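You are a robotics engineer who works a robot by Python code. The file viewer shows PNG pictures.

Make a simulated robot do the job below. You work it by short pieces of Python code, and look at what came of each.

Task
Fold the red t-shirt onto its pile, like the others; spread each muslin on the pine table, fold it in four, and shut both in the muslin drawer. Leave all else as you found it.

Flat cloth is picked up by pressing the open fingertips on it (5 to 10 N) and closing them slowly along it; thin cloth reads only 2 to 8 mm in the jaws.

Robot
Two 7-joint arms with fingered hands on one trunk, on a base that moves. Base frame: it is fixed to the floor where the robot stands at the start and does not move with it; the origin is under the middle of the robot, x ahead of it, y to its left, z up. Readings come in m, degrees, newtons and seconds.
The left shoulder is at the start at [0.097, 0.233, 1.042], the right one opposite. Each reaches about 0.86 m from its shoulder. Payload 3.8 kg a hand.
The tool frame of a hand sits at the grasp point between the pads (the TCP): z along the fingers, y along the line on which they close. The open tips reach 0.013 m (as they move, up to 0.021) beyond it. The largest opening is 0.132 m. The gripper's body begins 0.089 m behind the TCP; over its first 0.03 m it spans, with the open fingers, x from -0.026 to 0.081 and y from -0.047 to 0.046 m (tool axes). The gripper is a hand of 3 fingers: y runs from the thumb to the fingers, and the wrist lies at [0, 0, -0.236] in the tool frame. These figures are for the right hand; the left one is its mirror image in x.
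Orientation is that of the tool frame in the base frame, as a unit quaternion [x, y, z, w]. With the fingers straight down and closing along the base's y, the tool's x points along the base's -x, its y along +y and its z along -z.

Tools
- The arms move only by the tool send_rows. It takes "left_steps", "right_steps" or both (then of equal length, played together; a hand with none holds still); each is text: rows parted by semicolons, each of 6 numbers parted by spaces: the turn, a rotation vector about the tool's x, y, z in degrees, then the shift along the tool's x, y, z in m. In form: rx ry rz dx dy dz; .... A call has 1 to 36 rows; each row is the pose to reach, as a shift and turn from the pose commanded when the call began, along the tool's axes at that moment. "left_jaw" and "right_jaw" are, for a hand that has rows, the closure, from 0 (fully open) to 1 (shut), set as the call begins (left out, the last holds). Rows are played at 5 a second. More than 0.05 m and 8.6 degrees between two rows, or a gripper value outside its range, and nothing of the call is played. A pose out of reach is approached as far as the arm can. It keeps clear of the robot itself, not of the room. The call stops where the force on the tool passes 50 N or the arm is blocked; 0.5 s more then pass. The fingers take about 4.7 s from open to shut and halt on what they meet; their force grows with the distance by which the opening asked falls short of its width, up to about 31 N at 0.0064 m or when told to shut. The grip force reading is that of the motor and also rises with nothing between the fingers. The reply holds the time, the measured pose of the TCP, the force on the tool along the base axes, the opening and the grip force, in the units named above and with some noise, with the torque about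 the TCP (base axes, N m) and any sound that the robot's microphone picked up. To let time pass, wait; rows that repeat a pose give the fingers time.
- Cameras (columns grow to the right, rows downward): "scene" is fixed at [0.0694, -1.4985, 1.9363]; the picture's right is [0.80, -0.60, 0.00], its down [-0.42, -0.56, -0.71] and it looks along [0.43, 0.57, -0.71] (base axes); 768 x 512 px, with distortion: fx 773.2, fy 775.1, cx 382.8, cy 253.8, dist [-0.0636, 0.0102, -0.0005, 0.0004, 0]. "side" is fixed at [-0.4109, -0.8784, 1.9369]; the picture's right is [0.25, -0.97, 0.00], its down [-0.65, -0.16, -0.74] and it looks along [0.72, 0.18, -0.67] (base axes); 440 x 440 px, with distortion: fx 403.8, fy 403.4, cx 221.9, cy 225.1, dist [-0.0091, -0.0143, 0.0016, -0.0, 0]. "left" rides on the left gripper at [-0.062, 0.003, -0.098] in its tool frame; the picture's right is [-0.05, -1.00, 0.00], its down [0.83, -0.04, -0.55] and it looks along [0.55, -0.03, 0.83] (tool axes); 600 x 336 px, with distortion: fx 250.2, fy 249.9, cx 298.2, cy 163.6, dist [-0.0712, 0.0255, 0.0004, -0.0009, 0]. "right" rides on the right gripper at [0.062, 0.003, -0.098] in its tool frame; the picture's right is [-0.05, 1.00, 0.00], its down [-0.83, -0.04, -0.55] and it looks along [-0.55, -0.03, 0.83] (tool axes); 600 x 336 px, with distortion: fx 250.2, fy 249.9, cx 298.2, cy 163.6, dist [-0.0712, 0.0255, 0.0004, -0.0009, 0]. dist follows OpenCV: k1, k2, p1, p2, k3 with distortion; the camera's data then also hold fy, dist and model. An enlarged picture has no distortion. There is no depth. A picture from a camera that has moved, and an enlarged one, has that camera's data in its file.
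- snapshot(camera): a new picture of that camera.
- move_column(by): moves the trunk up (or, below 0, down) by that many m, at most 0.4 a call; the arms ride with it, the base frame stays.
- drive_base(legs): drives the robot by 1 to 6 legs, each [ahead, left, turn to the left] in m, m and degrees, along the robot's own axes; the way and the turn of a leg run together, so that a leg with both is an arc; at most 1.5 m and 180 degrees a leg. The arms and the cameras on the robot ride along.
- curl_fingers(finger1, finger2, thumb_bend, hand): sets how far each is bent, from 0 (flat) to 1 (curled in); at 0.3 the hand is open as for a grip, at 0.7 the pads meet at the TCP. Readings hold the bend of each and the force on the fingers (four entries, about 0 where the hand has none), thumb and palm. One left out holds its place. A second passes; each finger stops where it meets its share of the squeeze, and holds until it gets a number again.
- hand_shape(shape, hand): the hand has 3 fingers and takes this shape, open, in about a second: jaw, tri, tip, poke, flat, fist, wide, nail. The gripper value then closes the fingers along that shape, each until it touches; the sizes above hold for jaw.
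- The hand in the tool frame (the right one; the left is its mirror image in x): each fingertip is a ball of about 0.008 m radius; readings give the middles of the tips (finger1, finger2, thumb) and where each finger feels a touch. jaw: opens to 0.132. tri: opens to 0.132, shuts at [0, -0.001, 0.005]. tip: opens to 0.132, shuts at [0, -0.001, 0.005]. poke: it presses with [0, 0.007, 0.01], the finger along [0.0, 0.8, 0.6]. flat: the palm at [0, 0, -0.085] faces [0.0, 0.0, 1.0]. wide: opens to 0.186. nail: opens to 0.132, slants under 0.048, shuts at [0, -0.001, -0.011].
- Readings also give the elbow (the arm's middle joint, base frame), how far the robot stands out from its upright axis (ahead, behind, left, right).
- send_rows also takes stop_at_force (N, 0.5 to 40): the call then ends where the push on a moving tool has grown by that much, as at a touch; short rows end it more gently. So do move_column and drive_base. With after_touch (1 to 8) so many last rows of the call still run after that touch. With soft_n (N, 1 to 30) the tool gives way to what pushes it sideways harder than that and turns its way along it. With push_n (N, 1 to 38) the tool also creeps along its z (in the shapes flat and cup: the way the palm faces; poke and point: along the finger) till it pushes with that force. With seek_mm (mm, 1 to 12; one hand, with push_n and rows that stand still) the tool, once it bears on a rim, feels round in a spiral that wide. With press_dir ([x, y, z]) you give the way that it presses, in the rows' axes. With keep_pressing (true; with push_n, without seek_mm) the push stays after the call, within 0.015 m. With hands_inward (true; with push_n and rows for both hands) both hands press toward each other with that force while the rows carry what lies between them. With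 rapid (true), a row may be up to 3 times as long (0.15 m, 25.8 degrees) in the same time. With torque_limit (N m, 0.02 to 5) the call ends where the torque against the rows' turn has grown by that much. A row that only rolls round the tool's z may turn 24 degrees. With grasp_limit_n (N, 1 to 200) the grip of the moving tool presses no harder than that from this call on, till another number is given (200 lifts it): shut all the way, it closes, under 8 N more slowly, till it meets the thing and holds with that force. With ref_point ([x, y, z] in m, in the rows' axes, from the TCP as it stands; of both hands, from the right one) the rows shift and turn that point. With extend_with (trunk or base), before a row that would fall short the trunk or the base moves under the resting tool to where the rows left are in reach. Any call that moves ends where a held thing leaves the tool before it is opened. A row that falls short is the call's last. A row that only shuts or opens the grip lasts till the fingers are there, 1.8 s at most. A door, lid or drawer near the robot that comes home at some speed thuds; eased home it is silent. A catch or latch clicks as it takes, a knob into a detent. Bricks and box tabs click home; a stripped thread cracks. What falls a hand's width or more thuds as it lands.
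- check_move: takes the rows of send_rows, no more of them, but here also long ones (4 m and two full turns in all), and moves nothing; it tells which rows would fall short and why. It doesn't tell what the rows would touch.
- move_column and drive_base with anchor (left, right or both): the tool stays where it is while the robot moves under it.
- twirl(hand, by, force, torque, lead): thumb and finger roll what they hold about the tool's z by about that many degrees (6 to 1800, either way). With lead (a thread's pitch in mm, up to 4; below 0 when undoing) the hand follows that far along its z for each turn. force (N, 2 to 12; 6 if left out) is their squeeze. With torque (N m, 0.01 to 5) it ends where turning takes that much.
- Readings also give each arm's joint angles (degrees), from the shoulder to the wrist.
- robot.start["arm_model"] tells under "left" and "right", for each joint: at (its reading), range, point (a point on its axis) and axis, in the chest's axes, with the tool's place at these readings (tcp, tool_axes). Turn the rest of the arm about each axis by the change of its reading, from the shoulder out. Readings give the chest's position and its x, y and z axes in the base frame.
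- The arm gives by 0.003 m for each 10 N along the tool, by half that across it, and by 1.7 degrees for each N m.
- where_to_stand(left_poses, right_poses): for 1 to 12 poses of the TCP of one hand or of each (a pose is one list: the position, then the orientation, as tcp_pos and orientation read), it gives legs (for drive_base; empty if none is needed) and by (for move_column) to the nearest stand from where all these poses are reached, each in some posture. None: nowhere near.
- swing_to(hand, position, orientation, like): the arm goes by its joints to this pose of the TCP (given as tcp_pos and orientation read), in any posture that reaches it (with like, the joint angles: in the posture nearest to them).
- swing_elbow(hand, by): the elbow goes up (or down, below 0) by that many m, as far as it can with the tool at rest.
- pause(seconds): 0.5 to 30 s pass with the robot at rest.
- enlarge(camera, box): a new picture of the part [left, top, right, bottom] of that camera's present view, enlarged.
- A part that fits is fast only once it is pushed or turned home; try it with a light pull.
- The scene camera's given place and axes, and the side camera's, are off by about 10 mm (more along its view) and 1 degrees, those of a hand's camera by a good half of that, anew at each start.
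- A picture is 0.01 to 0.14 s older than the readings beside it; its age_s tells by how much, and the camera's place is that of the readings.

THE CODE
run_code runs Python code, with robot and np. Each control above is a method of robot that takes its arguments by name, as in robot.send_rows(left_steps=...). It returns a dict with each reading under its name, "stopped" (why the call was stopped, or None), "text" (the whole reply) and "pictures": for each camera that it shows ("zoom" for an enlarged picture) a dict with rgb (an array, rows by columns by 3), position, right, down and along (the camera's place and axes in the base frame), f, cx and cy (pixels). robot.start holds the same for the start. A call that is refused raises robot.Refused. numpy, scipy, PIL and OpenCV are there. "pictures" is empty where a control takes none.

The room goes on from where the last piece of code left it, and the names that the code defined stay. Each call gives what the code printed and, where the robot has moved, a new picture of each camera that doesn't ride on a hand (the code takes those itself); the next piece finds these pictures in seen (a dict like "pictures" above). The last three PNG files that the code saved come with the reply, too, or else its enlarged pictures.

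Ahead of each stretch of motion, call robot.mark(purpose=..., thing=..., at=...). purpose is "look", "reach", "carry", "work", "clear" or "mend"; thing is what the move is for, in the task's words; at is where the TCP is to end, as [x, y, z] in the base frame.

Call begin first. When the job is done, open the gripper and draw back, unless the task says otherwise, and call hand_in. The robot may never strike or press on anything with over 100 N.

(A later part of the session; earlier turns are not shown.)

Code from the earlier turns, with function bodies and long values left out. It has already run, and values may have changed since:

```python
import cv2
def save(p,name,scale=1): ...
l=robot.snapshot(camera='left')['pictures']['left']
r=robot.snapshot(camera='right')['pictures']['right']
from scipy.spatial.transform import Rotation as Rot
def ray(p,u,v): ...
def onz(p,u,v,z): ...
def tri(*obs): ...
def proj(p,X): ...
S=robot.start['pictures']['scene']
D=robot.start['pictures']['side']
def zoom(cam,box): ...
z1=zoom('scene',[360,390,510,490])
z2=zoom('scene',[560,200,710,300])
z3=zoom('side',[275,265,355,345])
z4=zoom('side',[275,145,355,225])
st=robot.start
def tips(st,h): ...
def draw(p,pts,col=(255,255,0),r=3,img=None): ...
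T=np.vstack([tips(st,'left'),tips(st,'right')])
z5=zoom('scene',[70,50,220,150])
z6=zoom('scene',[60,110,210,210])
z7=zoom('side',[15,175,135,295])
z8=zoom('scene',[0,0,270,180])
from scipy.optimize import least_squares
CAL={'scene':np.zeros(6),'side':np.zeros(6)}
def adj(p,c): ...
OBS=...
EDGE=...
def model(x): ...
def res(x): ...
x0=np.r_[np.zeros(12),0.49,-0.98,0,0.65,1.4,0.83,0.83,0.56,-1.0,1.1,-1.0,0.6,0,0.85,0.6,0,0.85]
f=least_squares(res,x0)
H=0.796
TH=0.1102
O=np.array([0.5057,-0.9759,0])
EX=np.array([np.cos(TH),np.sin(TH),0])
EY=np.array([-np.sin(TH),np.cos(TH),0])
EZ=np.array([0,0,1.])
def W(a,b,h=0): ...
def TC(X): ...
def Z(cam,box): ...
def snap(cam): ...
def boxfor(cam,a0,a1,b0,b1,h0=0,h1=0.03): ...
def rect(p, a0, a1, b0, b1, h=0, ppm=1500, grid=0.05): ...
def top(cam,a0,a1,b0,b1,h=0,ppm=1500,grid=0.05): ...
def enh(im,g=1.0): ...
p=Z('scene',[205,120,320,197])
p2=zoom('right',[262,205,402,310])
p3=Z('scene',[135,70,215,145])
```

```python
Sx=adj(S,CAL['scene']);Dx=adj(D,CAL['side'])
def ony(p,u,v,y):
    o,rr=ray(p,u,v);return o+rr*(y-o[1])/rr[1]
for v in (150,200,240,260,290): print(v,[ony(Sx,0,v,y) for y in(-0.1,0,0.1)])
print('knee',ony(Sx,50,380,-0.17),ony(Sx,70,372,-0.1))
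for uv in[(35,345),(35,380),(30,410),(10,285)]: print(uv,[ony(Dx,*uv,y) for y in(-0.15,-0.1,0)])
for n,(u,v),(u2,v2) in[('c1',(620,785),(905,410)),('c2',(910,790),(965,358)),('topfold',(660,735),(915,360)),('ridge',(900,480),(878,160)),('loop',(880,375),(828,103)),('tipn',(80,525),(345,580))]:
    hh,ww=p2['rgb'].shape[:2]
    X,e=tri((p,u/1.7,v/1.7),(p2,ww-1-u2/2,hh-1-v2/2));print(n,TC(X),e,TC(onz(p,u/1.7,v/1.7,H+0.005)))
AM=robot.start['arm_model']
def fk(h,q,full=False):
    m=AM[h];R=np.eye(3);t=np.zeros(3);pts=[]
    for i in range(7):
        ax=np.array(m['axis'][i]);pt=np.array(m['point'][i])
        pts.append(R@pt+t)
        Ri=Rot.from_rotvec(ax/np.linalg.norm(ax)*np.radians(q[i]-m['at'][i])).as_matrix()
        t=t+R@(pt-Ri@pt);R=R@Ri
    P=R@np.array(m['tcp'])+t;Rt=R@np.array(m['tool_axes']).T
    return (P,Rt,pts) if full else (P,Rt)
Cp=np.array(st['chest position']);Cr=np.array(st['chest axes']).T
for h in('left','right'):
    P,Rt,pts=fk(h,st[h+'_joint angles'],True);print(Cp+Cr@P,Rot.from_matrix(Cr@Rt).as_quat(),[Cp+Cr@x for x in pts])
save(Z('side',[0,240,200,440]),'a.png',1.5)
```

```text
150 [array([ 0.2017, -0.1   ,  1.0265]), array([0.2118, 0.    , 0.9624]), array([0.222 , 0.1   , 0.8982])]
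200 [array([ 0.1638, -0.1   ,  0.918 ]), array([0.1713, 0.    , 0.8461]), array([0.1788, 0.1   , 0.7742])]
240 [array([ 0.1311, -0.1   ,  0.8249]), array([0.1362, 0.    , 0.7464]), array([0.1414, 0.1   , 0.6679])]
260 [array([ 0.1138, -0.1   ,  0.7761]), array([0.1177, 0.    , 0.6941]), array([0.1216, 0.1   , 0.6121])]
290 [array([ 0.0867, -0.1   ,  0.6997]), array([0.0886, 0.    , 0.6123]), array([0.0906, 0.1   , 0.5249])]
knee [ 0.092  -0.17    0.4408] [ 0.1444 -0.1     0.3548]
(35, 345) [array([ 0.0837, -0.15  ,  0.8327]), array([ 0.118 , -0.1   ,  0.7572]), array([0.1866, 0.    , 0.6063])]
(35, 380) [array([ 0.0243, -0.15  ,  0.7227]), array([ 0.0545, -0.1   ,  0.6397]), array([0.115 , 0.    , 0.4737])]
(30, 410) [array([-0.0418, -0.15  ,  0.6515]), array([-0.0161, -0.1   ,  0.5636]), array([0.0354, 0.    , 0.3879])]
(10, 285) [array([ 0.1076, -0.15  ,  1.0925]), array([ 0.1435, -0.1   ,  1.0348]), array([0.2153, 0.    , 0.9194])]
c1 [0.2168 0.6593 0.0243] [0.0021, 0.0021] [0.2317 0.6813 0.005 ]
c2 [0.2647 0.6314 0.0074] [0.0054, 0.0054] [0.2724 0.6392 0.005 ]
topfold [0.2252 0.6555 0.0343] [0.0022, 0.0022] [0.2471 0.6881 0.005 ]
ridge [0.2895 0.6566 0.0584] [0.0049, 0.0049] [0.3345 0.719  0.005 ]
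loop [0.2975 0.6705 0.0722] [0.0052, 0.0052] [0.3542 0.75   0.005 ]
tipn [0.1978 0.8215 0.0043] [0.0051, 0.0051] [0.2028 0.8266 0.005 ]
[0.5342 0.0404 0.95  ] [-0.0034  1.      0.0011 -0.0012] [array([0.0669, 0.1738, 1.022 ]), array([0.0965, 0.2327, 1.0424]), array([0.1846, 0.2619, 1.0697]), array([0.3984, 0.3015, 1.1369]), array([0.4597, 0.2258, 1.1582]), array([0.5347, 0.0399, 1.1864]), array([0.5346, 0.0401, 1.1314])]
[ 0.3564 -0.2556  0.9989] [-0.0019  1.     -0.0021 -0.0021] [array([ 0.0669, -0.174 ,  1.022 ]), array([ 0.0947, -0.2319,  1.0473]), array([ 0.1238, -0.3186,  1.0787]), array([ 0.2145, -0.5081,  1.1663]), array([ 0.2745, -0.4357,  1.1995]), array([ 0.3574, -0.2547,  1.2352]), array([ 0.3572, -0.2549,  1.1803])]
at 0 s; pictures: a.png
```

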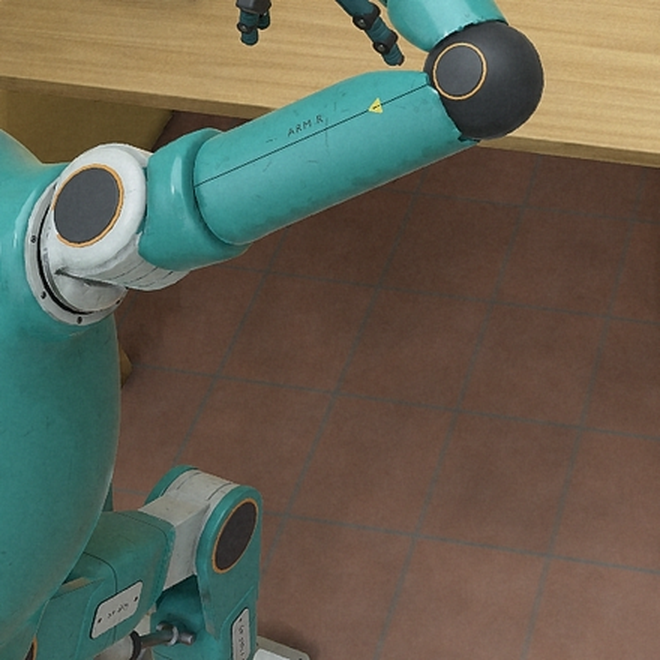

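```python
from scipy.spatial.transform import Slerp
from scipy.interpolate import PchipInterpolator
RT=Rot.from_euler('z',TH)
def upd(r):
    global st
    st=dict(st);st.update({k:v for k,v in r.items() if k!='pictures'});return r
def pose(h): return np.array(st[h+'_tcp_pos']),Rot.from_quat(st[h+'_orientation'])
def ori(yaw,tilt=0,tdir=0):
    # y (thumb->fingers) at table angle yaw; fingers lean by tilt toward table direction tdir
    y=np.array([np.cos(np.radians(yaw)),np.sin(np.radians(yaw)),0]);z=np.array([0,0,-1.])
    R=Rot.from_matrix(np.stack([np.cross(y,z),y,z],1))
    d=np.array([np.cos(np.radians(tdir)),np.sin(np.radians(tdir)),0])
    return RT*Rot.from_rotvec(np.cross(z,d)*np.radians(tilt))*R
def show(r=None):
    if r is not None and r.get('stopped'): print('STOPPED',r['stopped'])
    for h in('left','right'):
        P,R=pose(h);M=(RT.inv()*R).as_matrix()
        print(h,'tc',TC(P).round(3),'y',M[:,1].round(2),'z',M[:,2].round(2),'F',st[h+'_wrist_force'],'gap',st[h+'_finger_gap'],'gf',st[h+'_grasp_force'],'q',st[h+'_joint angles'])
    print('t',st['t'],'base',st['robot x, y, heading'],'chest',st['chest position'])
def plan(wl=None,wr=None,step=0.04,ang=7.5,n=None):
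    # waypoints: lists of (table xyz, Rot or None), equal length when both given; smooth path through them
    hs=[(h,w) for h,w in(('left',wl),('right',wr)) if w]
    K=len(hs[0][1]);Ps={};Rs={};seg=np.zeros(K)
    for h,w in hs:
        P,R=pose(h);ps=[P];rs=[R]
        for x,rr in w: ps.append(ps[-1] if x is None else W(*x));rs.append(rs[-1] if rr is None else rr)
        Ps[h]=np.array(ps);Rs[h]=Rot.concatenate(rs)
        for i in range(K): seg[i]=max(seg[i],np.linalg.norm(ps[i+1]-ps[i])/step,np.degrees((rs[i].inv()*rs[i+1]).magnitude())/ang,0.3)
    s=np.r_[0,np.cumsum(seg)];N=n or int(np.ceil(s[-1]))
    while True:
        tt=np.linspace(0,s[-1],N+1);out={};ok=True
        for h,w in hs:
            pp=PchipInterpolator(s,Ps[h])(tt);rr=Slerp(s,Rs[h])(np.clip(tt,0,s[-1]))
            if np.linalg.norm(np.diff(pp,axis=0),axis=1).max()>0.049 or np.degrees((rr[:-1].inv()*rr[1:]).magnitude()).max()>8.4: ok=False
            out[h]=(pp[1:],rr[1:])
        if ok: return out
        N+=1
def rows(h,pp,rr):
    P,R=pose(h)
    return '; '.join(' '.join('%.3f'%v for v in np.degrees((R.inv()*rr[i]).as_rotvec()))+' '+' '.join('%.4f'%v for v in R.inv().apply(pp[i]-P)) for i in range(len(pp)))
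def chk(wl=None,wr=None,**k):
    o=plan(wl,wr,**k);N=len(next(iter(o.values()))[0]);idx=np.unique(np.linspace(0,N-1,min(N,36)).round().astype(int))
    r=robot.check_move(**{h+'_steps':rows(h,o[h][0][idx],o[h][1][idx]) for h in o});print(N,'rows:',r['text']);return r
def go(wl=None,wr=None,step=0.04,ang=7.5,n=None,lj=None,rj=None,**k):
    o=plan(wl,wr,step,ang,n);N=len(next(iter(o.values()))[0]);parts=np.array_split(np.arange(N),int(np.ceil(N/36)))
    for j,idx in enumerate(parts):
        a={h+'_steps':rows(h,o[h][0][idx],o[h][1][idx]) for h in o}
        if j==0 and lj is not None:a['left_jaw']=lj
        if j==0 and rj is not None:a['right_jaw']=rj
        r=upd(robot.send_rows(**a,**k))
        if r['stopped']: print('STOPPED',r['stopped']);break
    return r
def base_to(a,b,hd=0,**k):
    x,y,t=st['robot x, y, heading'];d=W(a,b)[:2]-[x,y];t=np.radians(t)
    dt=np.degrees(TH)+hd-np.degrees(t)
    return [float(d@[np.cos(t),np.sin(t)]),float(d@[-np.sin(t),np.cos(t)]),float(dt)]
def mark(purpose,thing,x): robot.mark(purpose=purpose,thing=thing,at=[float(v) for v in W(*x)])
leg=base_to(-0.25,0.68);print(leg)
mark('reach','red t-shirt',(0.28,0.68,0.15))
r=upd(robot.drive_base(legs=[leg]));print(r['text']);show()
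print(TC([*st['robot x, y, heading'][:2],0]))
l=snap('left');rr_=snap('right');save(np.vstack([l['rgb'],rr_['rgb']]),'a.png',1.5)
```

```text
[0.18260392296069655, -0.327500864226779, 6.413994902341672]
t: 3.5
left_tcp_pos: [0.7268, -0.2041, 0.9498]
left_orientation: [-0.063, 0.998, 0.001, -0.002]
left_wrist_force: [-0.1, 0.1, 0.1]
left_wrist_torque: [-0.01, 0.0, 0.0]
left_finger_gap: 0.132
left_grasp_force: 0.1
left_shape: jaw
left_bend: [0.3, 0.3, 0.3]
left_finger forces: [0.0, 0.0, 0.0, 0.1, 0.0, 0.0]
left_fingertips: [[-0.0118, 0.0739, 0.0052], [0.0127, 0.0737, 0.0048], [-0.0002, -0.0756, 0.004]]
left_joint angles: [132.3, 46.8, -75.4, 84.2, -74.1, 98.2, -21.6]
left_elbow: [0.562, 0.0378, 1.137]
right_tcp_pos: [0.586, -0.5196, 0.999]
right_orientation: [-0.063, 0.998, -0.003, -0.002]
right_wrist_force: [-0.2, 0.2, 0.0]
right_wrist_torque: [-0.04, -0.03, 0.0]
right_finger_gap: 0.132
right_grasp_force: 0.0
right_shape: jaw
right_bend: [0.3, 0.3, 0.3]
right_finger forces: [0.0, 0.0, 0.0, 0.0, 0.1, 0.1]
right_fingertips: [[0.0121, 0.0745, 0.0042], [-0.0123, 0.074, 0.005], [-0.0006, -0.0755, 0.0035]]
right_joint angles: [147.2, 97.0, -82.1, 128.4, 124.4, -100.5, -24.8]
right_elbow: [0.476, -0.7878, 1.166]
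trunk travel left (down, up): [-0.332, 0.149]
robot x, y, heading: [0.2009, -0.3056, 6.9]
stands out: [0.62, 0.28, 0.36, 0.58]
chest position: [0.2508, -0.3024, 1.032]
chest axes: [[0.8563, 0.1034, -0.506], [-0.1201, 0.9928, -0.0005], [0.5023, 0.0612, 0.8626]]
left tc [0.305 0.743 0.154] y [-0.02  1.    0.  ] z [-0.  0. -1.] F [-0.1, 0.1, 0.1] gap 0.132 gf 0.1 q [132.3, 46.8, -75.4, 84.2, -74.1, 98.2, -21.6]
right tc [0.13  0.445 0.203] y [-0.02  1.   -0.01] z [-0.   -0.01 -1.  ] F [-0.2, 0.2, 0.0] gap 0.132 gf 0.0 q [147.2, 97.0, -82.1, 128.4, 124.4, -100.5, -24.8]
t 3.5 base [0.2009, -0.3056, 6.9] chest [0.2508, -0.3024, 1.032]
[-0.2292  0.6998 -0.796 ]
at 3 s; pictures: scene, side, a.png
```

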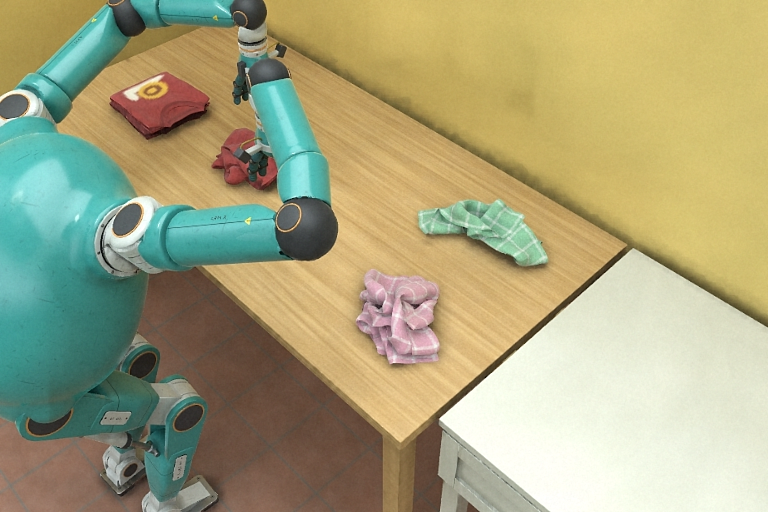

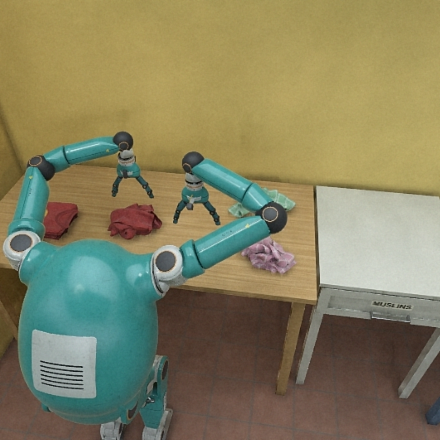

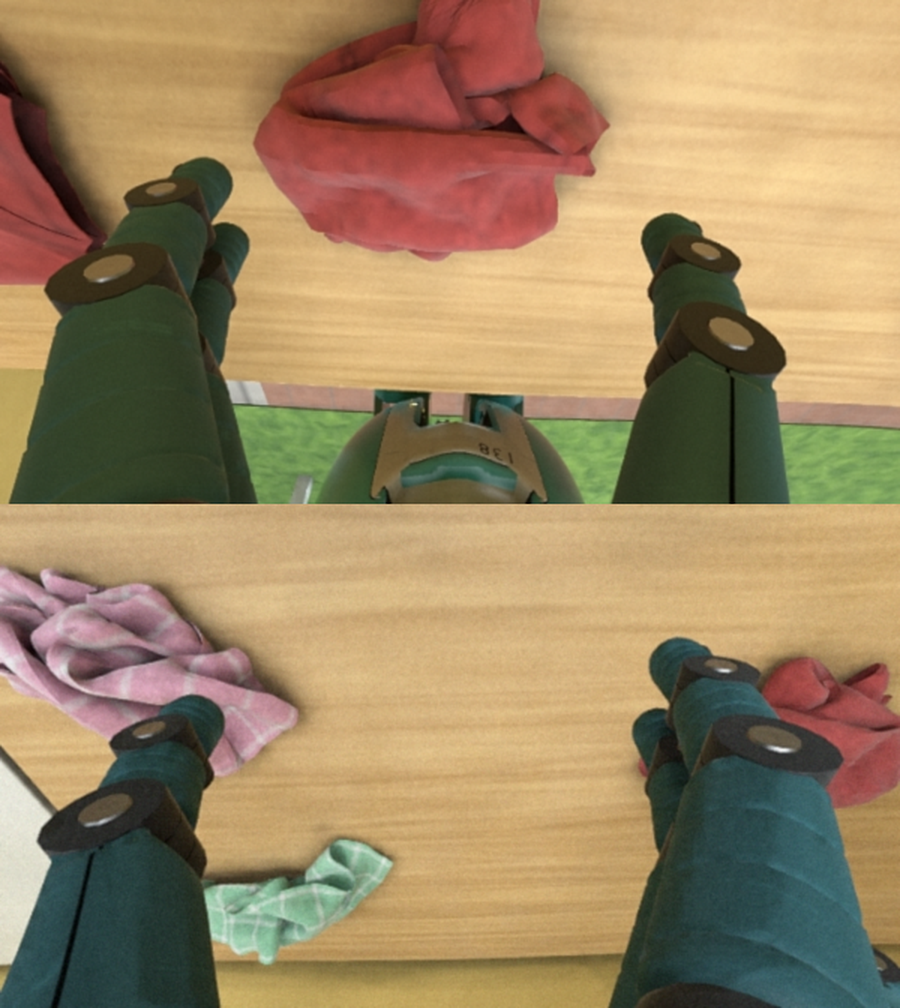

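```python
zl=zoom('left',[260,0,430,190]);save(enh(zl['rgb']),'a.png',2.2);print(zl['rgb'].shape)
zs=Z('side',[100,185,175,255]);save(enh(zs['rgb']),'b.png',2)
pts=[W(0.232,0.681,0.005),W(0.272,0.639,0.005),W(0.225,0.656,0.034),W(0.29,0.657,0.058)]
print(proj(zl,pts)*2.2,proj(zs,pts)*2)
save(rect(l,0.1,0.45,0.55,0.95,0.02,2000),'c.png')
```

```text
(332, 600, 3)
[[663.819  558.549 ]
 [836.7042 444.4206]
 [763.2381 635.7761]
 [856.3557 455.8423]] [[547.5477 611.891 ]
 [694.585  546.9487]
 [601.4834 571.7432]
 [641.9736 395.9683]]
at 3 s; pictures: a.png, b.png, c.png
```

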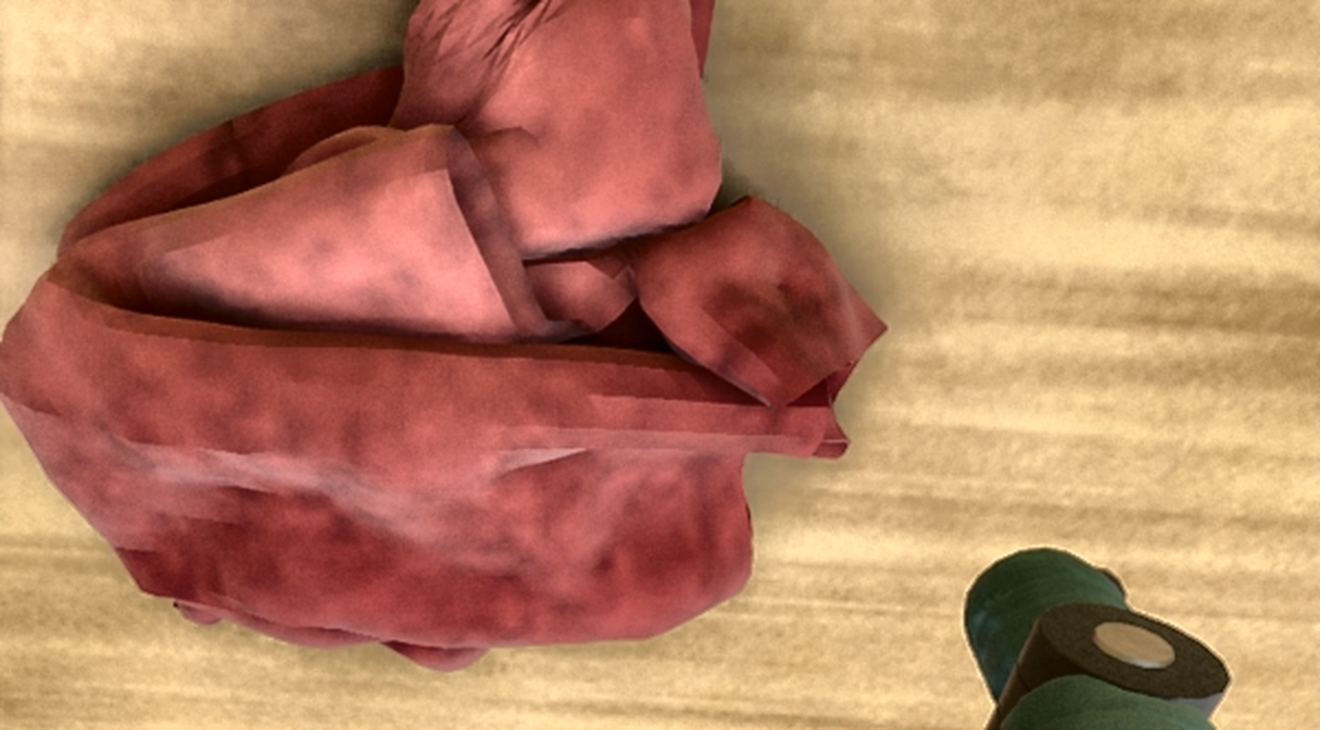

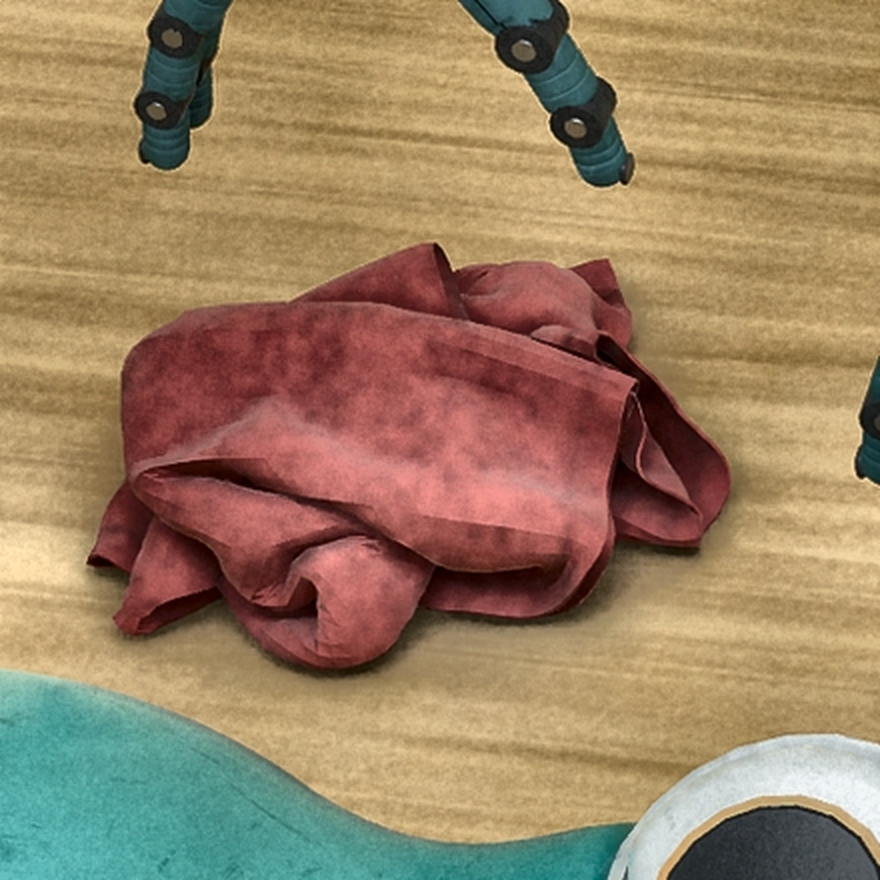

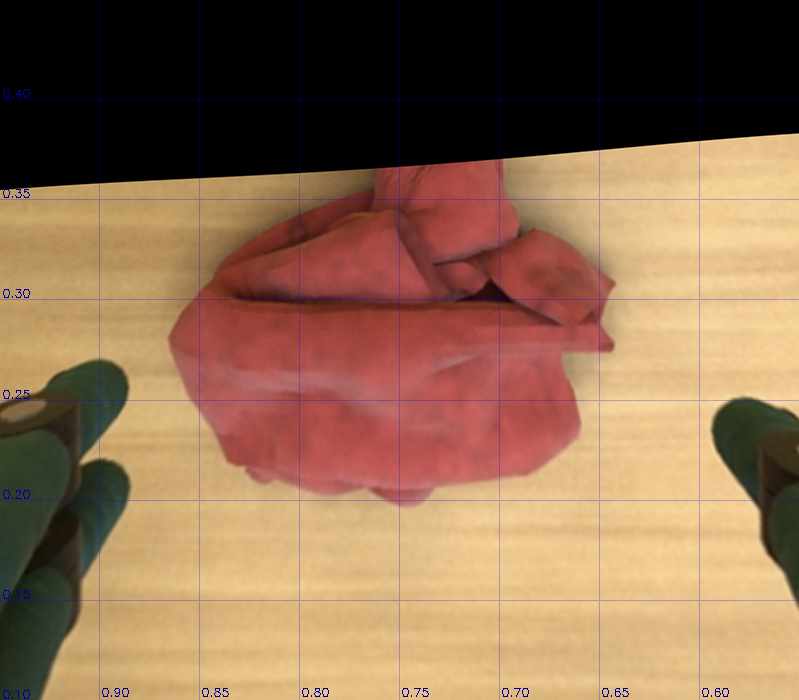

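```python
mark('reach','red t-shirt',(0.23,0.678,0.02))
r=go(wl=[((0.235,0.682,0.10),ori(90)),((0.23,0.678,0.065),None)],step=0.016,lj=0.6);show();print(st['left_fingertips'])
l=snap('left');save(l,'a.png',2)
```

```text
left tc [0.23  0.677 0.064] y [0. 1. 0.] z [ 0.  0. -1.] F [0.0, 0.1, 0.1] gap 0.0521 gf 0.1 q [126.9, 40.0, -78.1, 99.0, -79.7, 88.7, -3.9]
right tc [0.131 0.444 0.202] y [-0.02  1.   -0.01] z [-0.   -0.01 -1.  ] F [0.0, 0.1, 0.0] gap 0.132 gf 0.0 q [147.2, 97.0, -82.1, 128.4, 124.4, -100.5, -24.8]
t 5.6 base [0.2011, -0.3058, 6.9] chest [0.2517, -0.3031, 1.0321]
[[-0.0118, 0.0338, 0.0048], [0.0127, 0.0338, 0.0056], [0.0, -0.0352, 0.0047]]
at 6 s; pictures: scene, side, a.png
```

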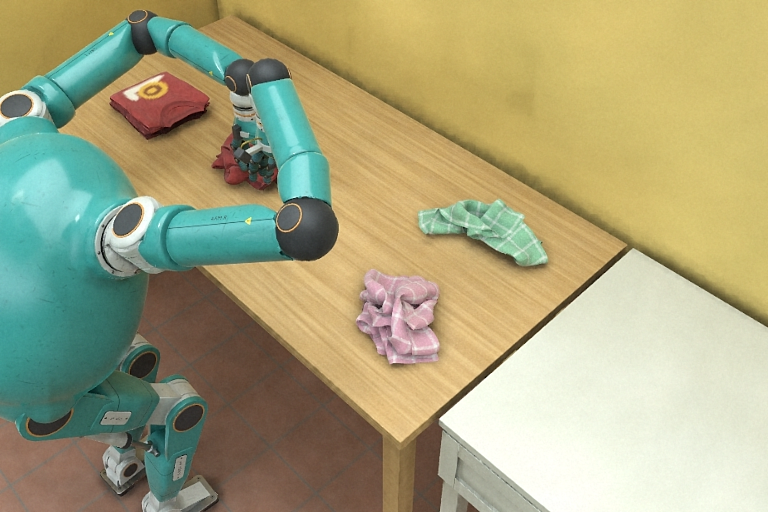

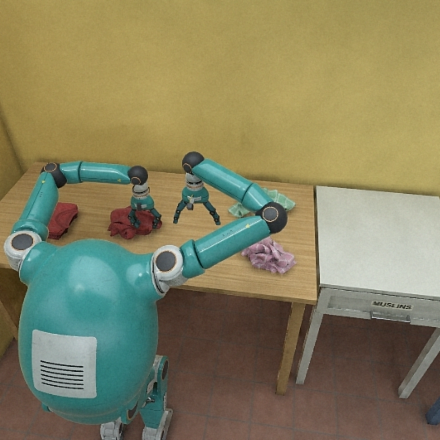

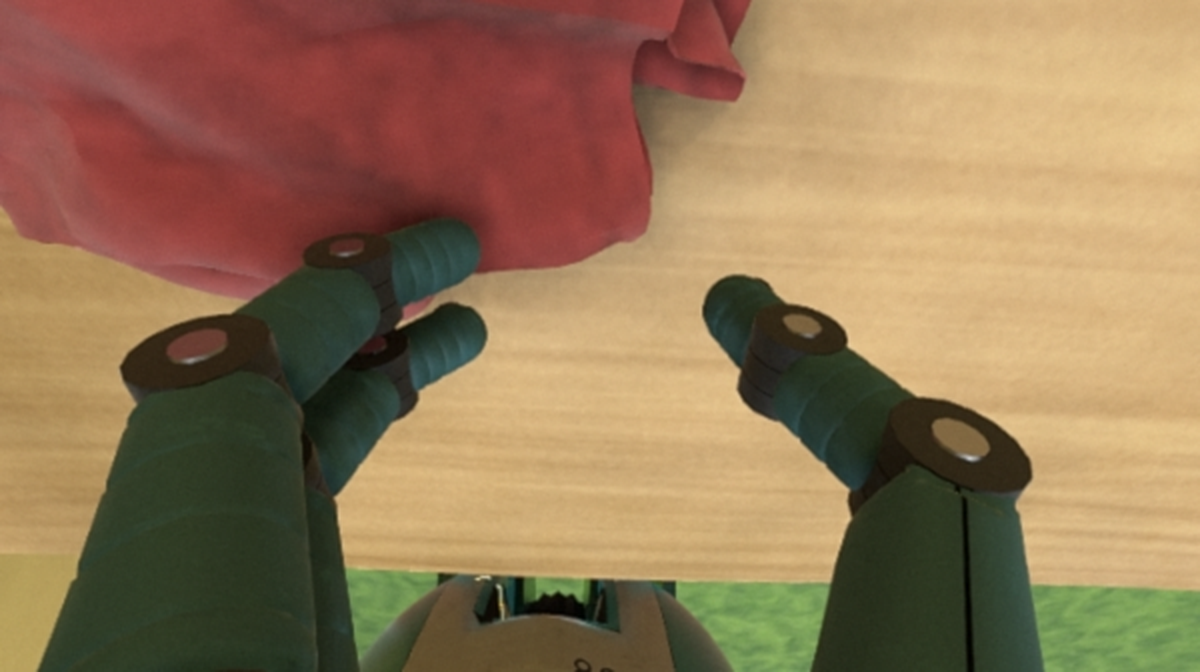

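```python
T=tips(st,'left');pts=[]
for hh in(0.03,0.005):
    for t in T: pts.append([t[0],t[1],H+hh])
pts+=list(T)
save(draw(l,pts),'a.png',2)
zs=Z('side',[100,185,175,255]);save(draw(zs,pts),'b.png',2)
```

```text
at 6 s; pictures: a.png, b.png
```

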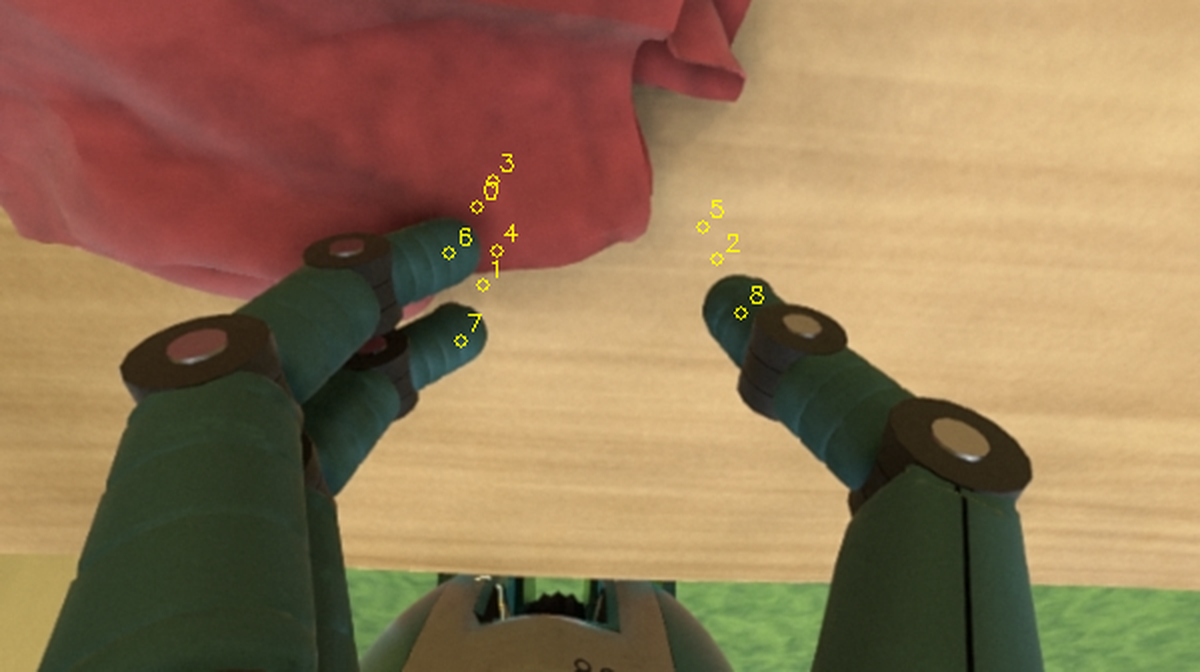

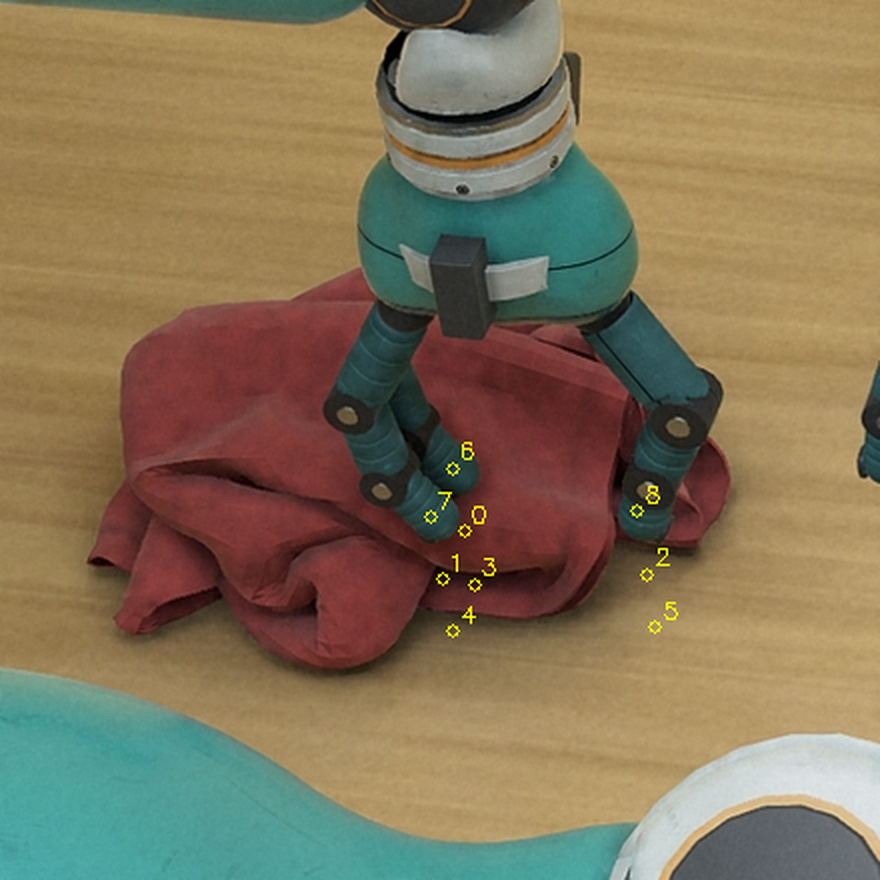

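```python
r=go(wl=[((0.237,0.679,0.04),None),((0.237,0.679,0.0),None)],step=0.008,stop_at_force=4);show(r);print(st['left_finger forces'])
l=snap('left');save(l,'a.png',2)
```

```text
STOPPED stopped in row 8 (left hand): the force on the tool changed by as much as was asked; the commanded pose now lies on the row's line, as far along as the tool got
STOPPED stopped in row 8 (left hand): the force on the tool changed by as much as was asked; the commanded pose now lies on the row's line, as far along as the tool got
left tc [0.236 0.679 0.024] y [0.   1.   0.01] z [ 0.    0.01 -1.  ] F [-0.2, -0.8, 2.6] gap 0.0524 gf 0.0 q [123.8, 39.1, -81.2, 98.8, -83.3, 85.2, -4.4]
right tc [0.13  0.444 0.202] y [-0.02  1.   -0.01] z [-0.   -0.01 -1.  ] F [0.0, 0.1, -0.2] gap 0.132 gf 0.0 q [147.2, 97.0, -82.1, 128.4, 124.4, -100.5, -24.8]
t 8.4 base [0.2011, -0.3058, 6.9] chest [0.2514, -0.3032, 1.0321]
[0.0, 0.1, 0.0, 0.0, 0.1, 0.0]
at 8 s; pictures: scene, side, a.png
```

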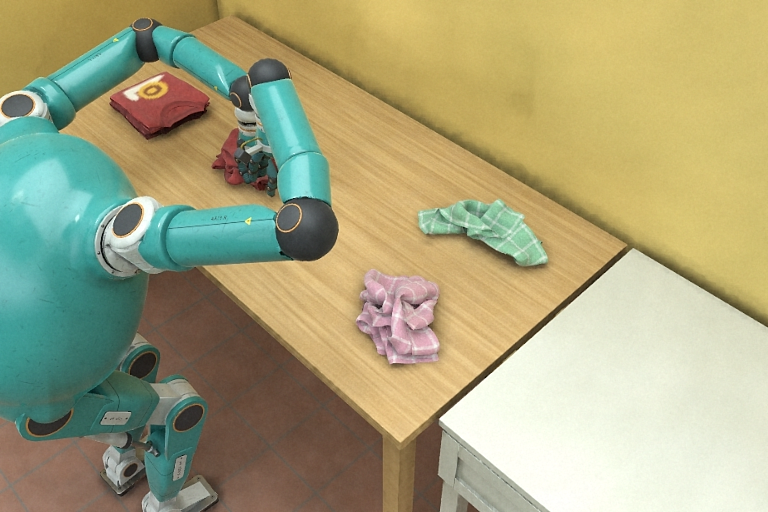

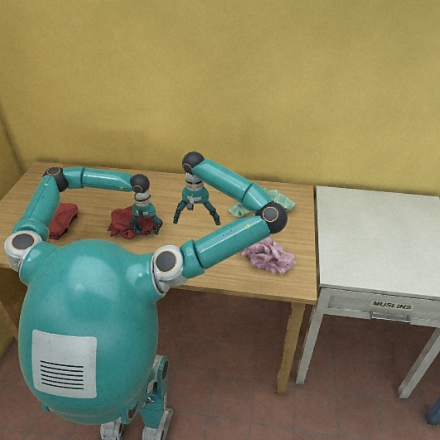

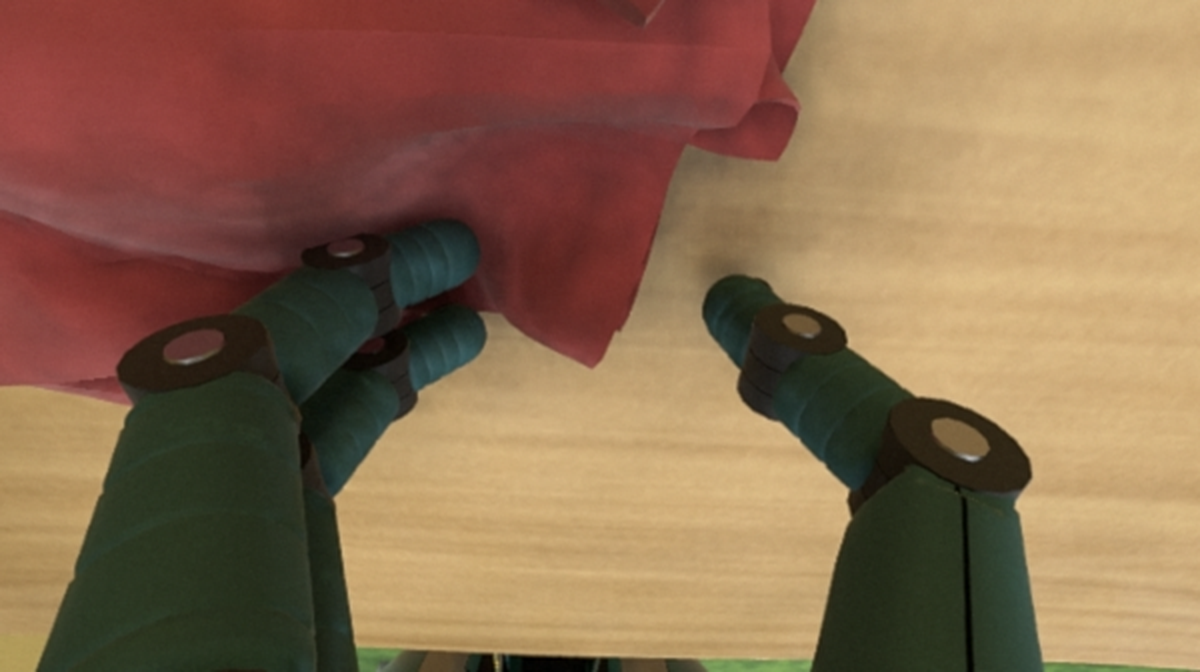

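```python
def still(n): return '; '.join(['0 0 0 0 0 0']*n)
mark('reach','red t-shirt',(0.236,0.679,0.02))
r=upd(robot.send_rows(left_steps=still(11),left_jaw=1,push_n=6));show(r);print(st['left_finger forces'],st['left_fingertips'])
l=snap('left');save(l,'a.png',2)
```

```text
left tc [0.237 0.679 0.021] y [0.   1.   0.01] z [ 0.    0.01 -1.  ] F [-0.1, 0.4, 5.7] gap 0.0 gf 30.7 q [123.5, 39.1, -81.3, 98.9, -83.7, 84.8, -4.3]
right tc [0.13  0.444 0.203] y [-0.02  1.   -0.01] z [-0.   -0.01 -1.  ] F [0.2, 0.1, -0.4] gap 0.132 gf 0.0 q [147.2, 97.0, -82.1, 128.4, 124.4, -100.5, -24.8]
t 13.6 base [0.2011, -0.3058, 6.9] chest [0.2513, -0.3031, 1.0321]
[0.1, 0.0, 0.0, 0.0, 0.0, 0.1] [[-0.0121, 0.0136, 0.0035], [0.0115, -0.0064, 0.0001], [-0.0005, 0.0012, 0.0014]]
at 14 s; pictures: scene, side, a.png
```

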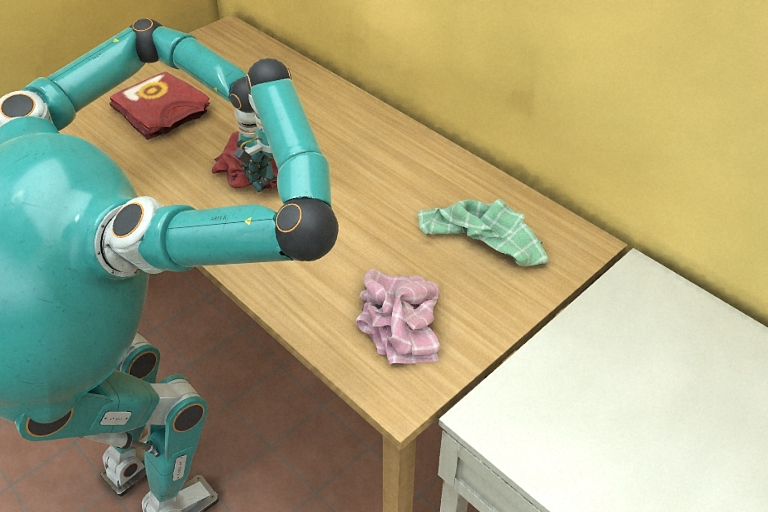

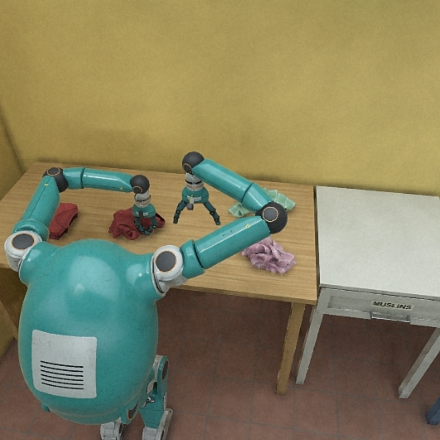

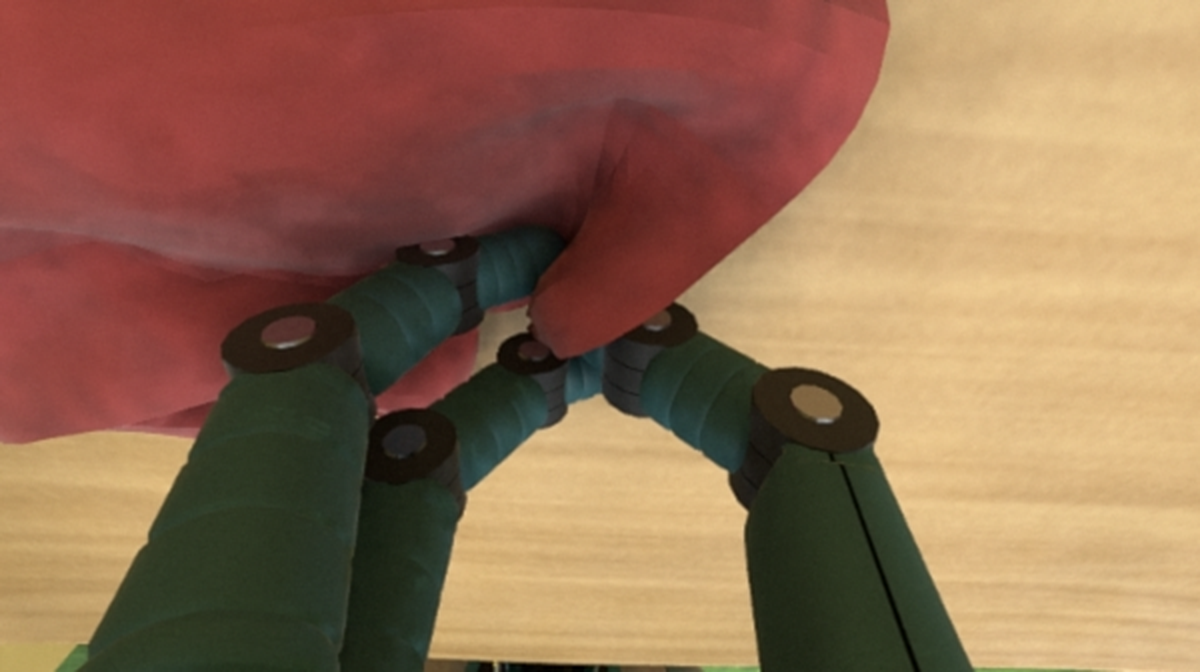

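```python
mark('work','red t-shirt',(0.17,0.76,0.16))
r=go(wl=[((0.232,0.682,0.06),None),((0.17,0.76,0.16),None)],step=0.015);show(r);print(st['left_finger forces'],st['left_fingertips'])
l=snap('left');save(l,'a.png',2)
zs=Z('side',[80,160,200,280]);save(zs,'b.png',2)
```

```text
left tc [0.17  0.761 0.157] y [0. 1. 0.] z [ 0.  0. -1.] F [-0.1, -0.3, 0.1] gap 0.0 gf 31.1 q [133.0, 57.4, -70.1, 116.4, -66.9, 95.3, 0.1]
right tc [0.13  0.444 0.202] y [-0.01  1.   -0.01] z [-0.   -0.01 -1.  ] F [-0.1, 0.2, -0.1] gap 0.132 gf 0.1 q [147.1, 97.1, -82.1, 128.5, 124.3, -100.5, -24.8]
t 16.7 base [0.2011, -0.3058, 6.9] chest [0.2515, -0.3031, 1.0325]
[0.1, 0.1, 0.1, 0.1, 0.0, 0.1] [[-0.0121, 0.0136, 0.0035], [0.0115, -0.0064, 0.0001], [-0.0005, 0.0012, 0.0014]]
at 17 s; pictures: scene, side, a.png, b.png
```

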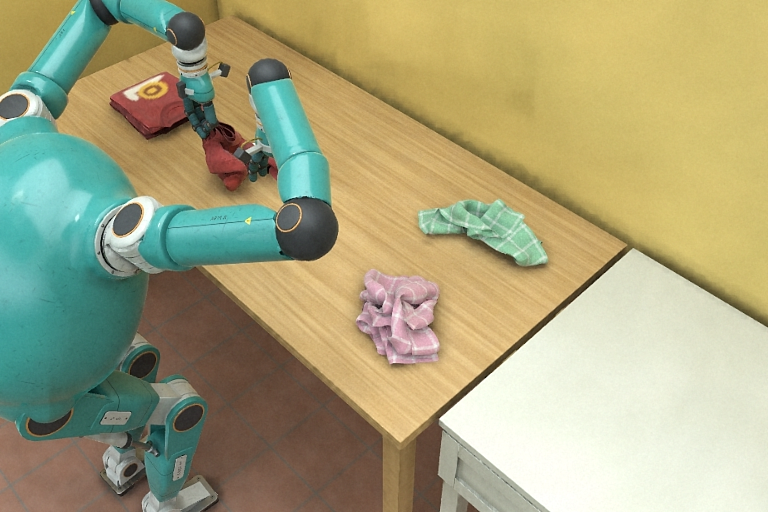

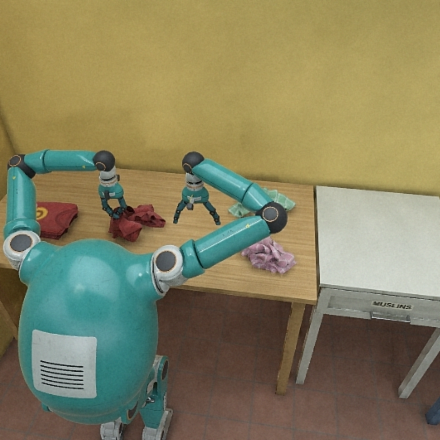

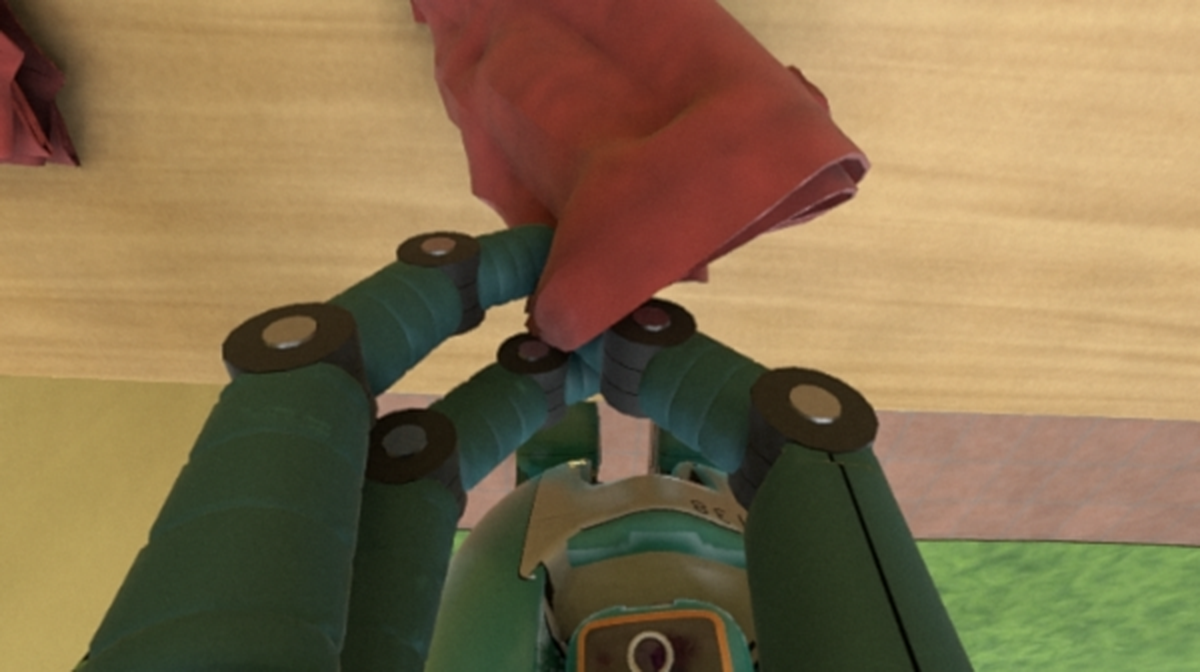

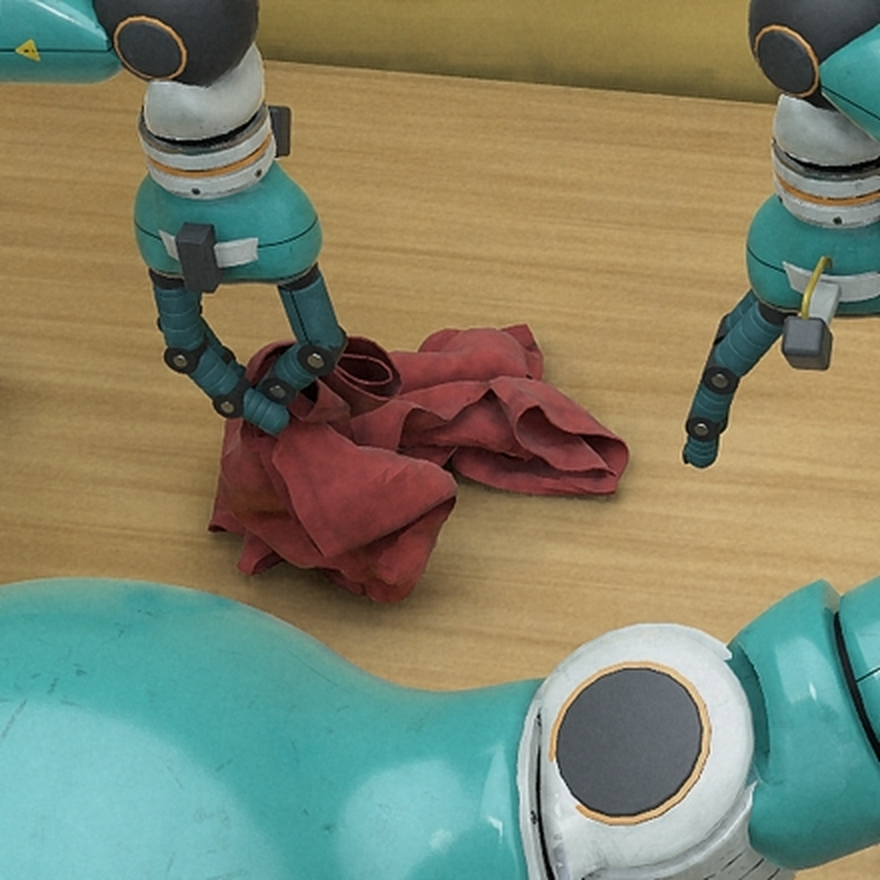

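```python
zs=Z('side',[100,190,175,250]);save(enh(zs['rgb']),'a.png',2.5)
zc=Z('scene',[185,105,305,200]);save(enh(zc['rgb']),'b.png',1.6)
rr_=snap('right');save(rr_,'c.png',2)
```

```text
at 17 s; pictures: a.png, b.png, c.png
```

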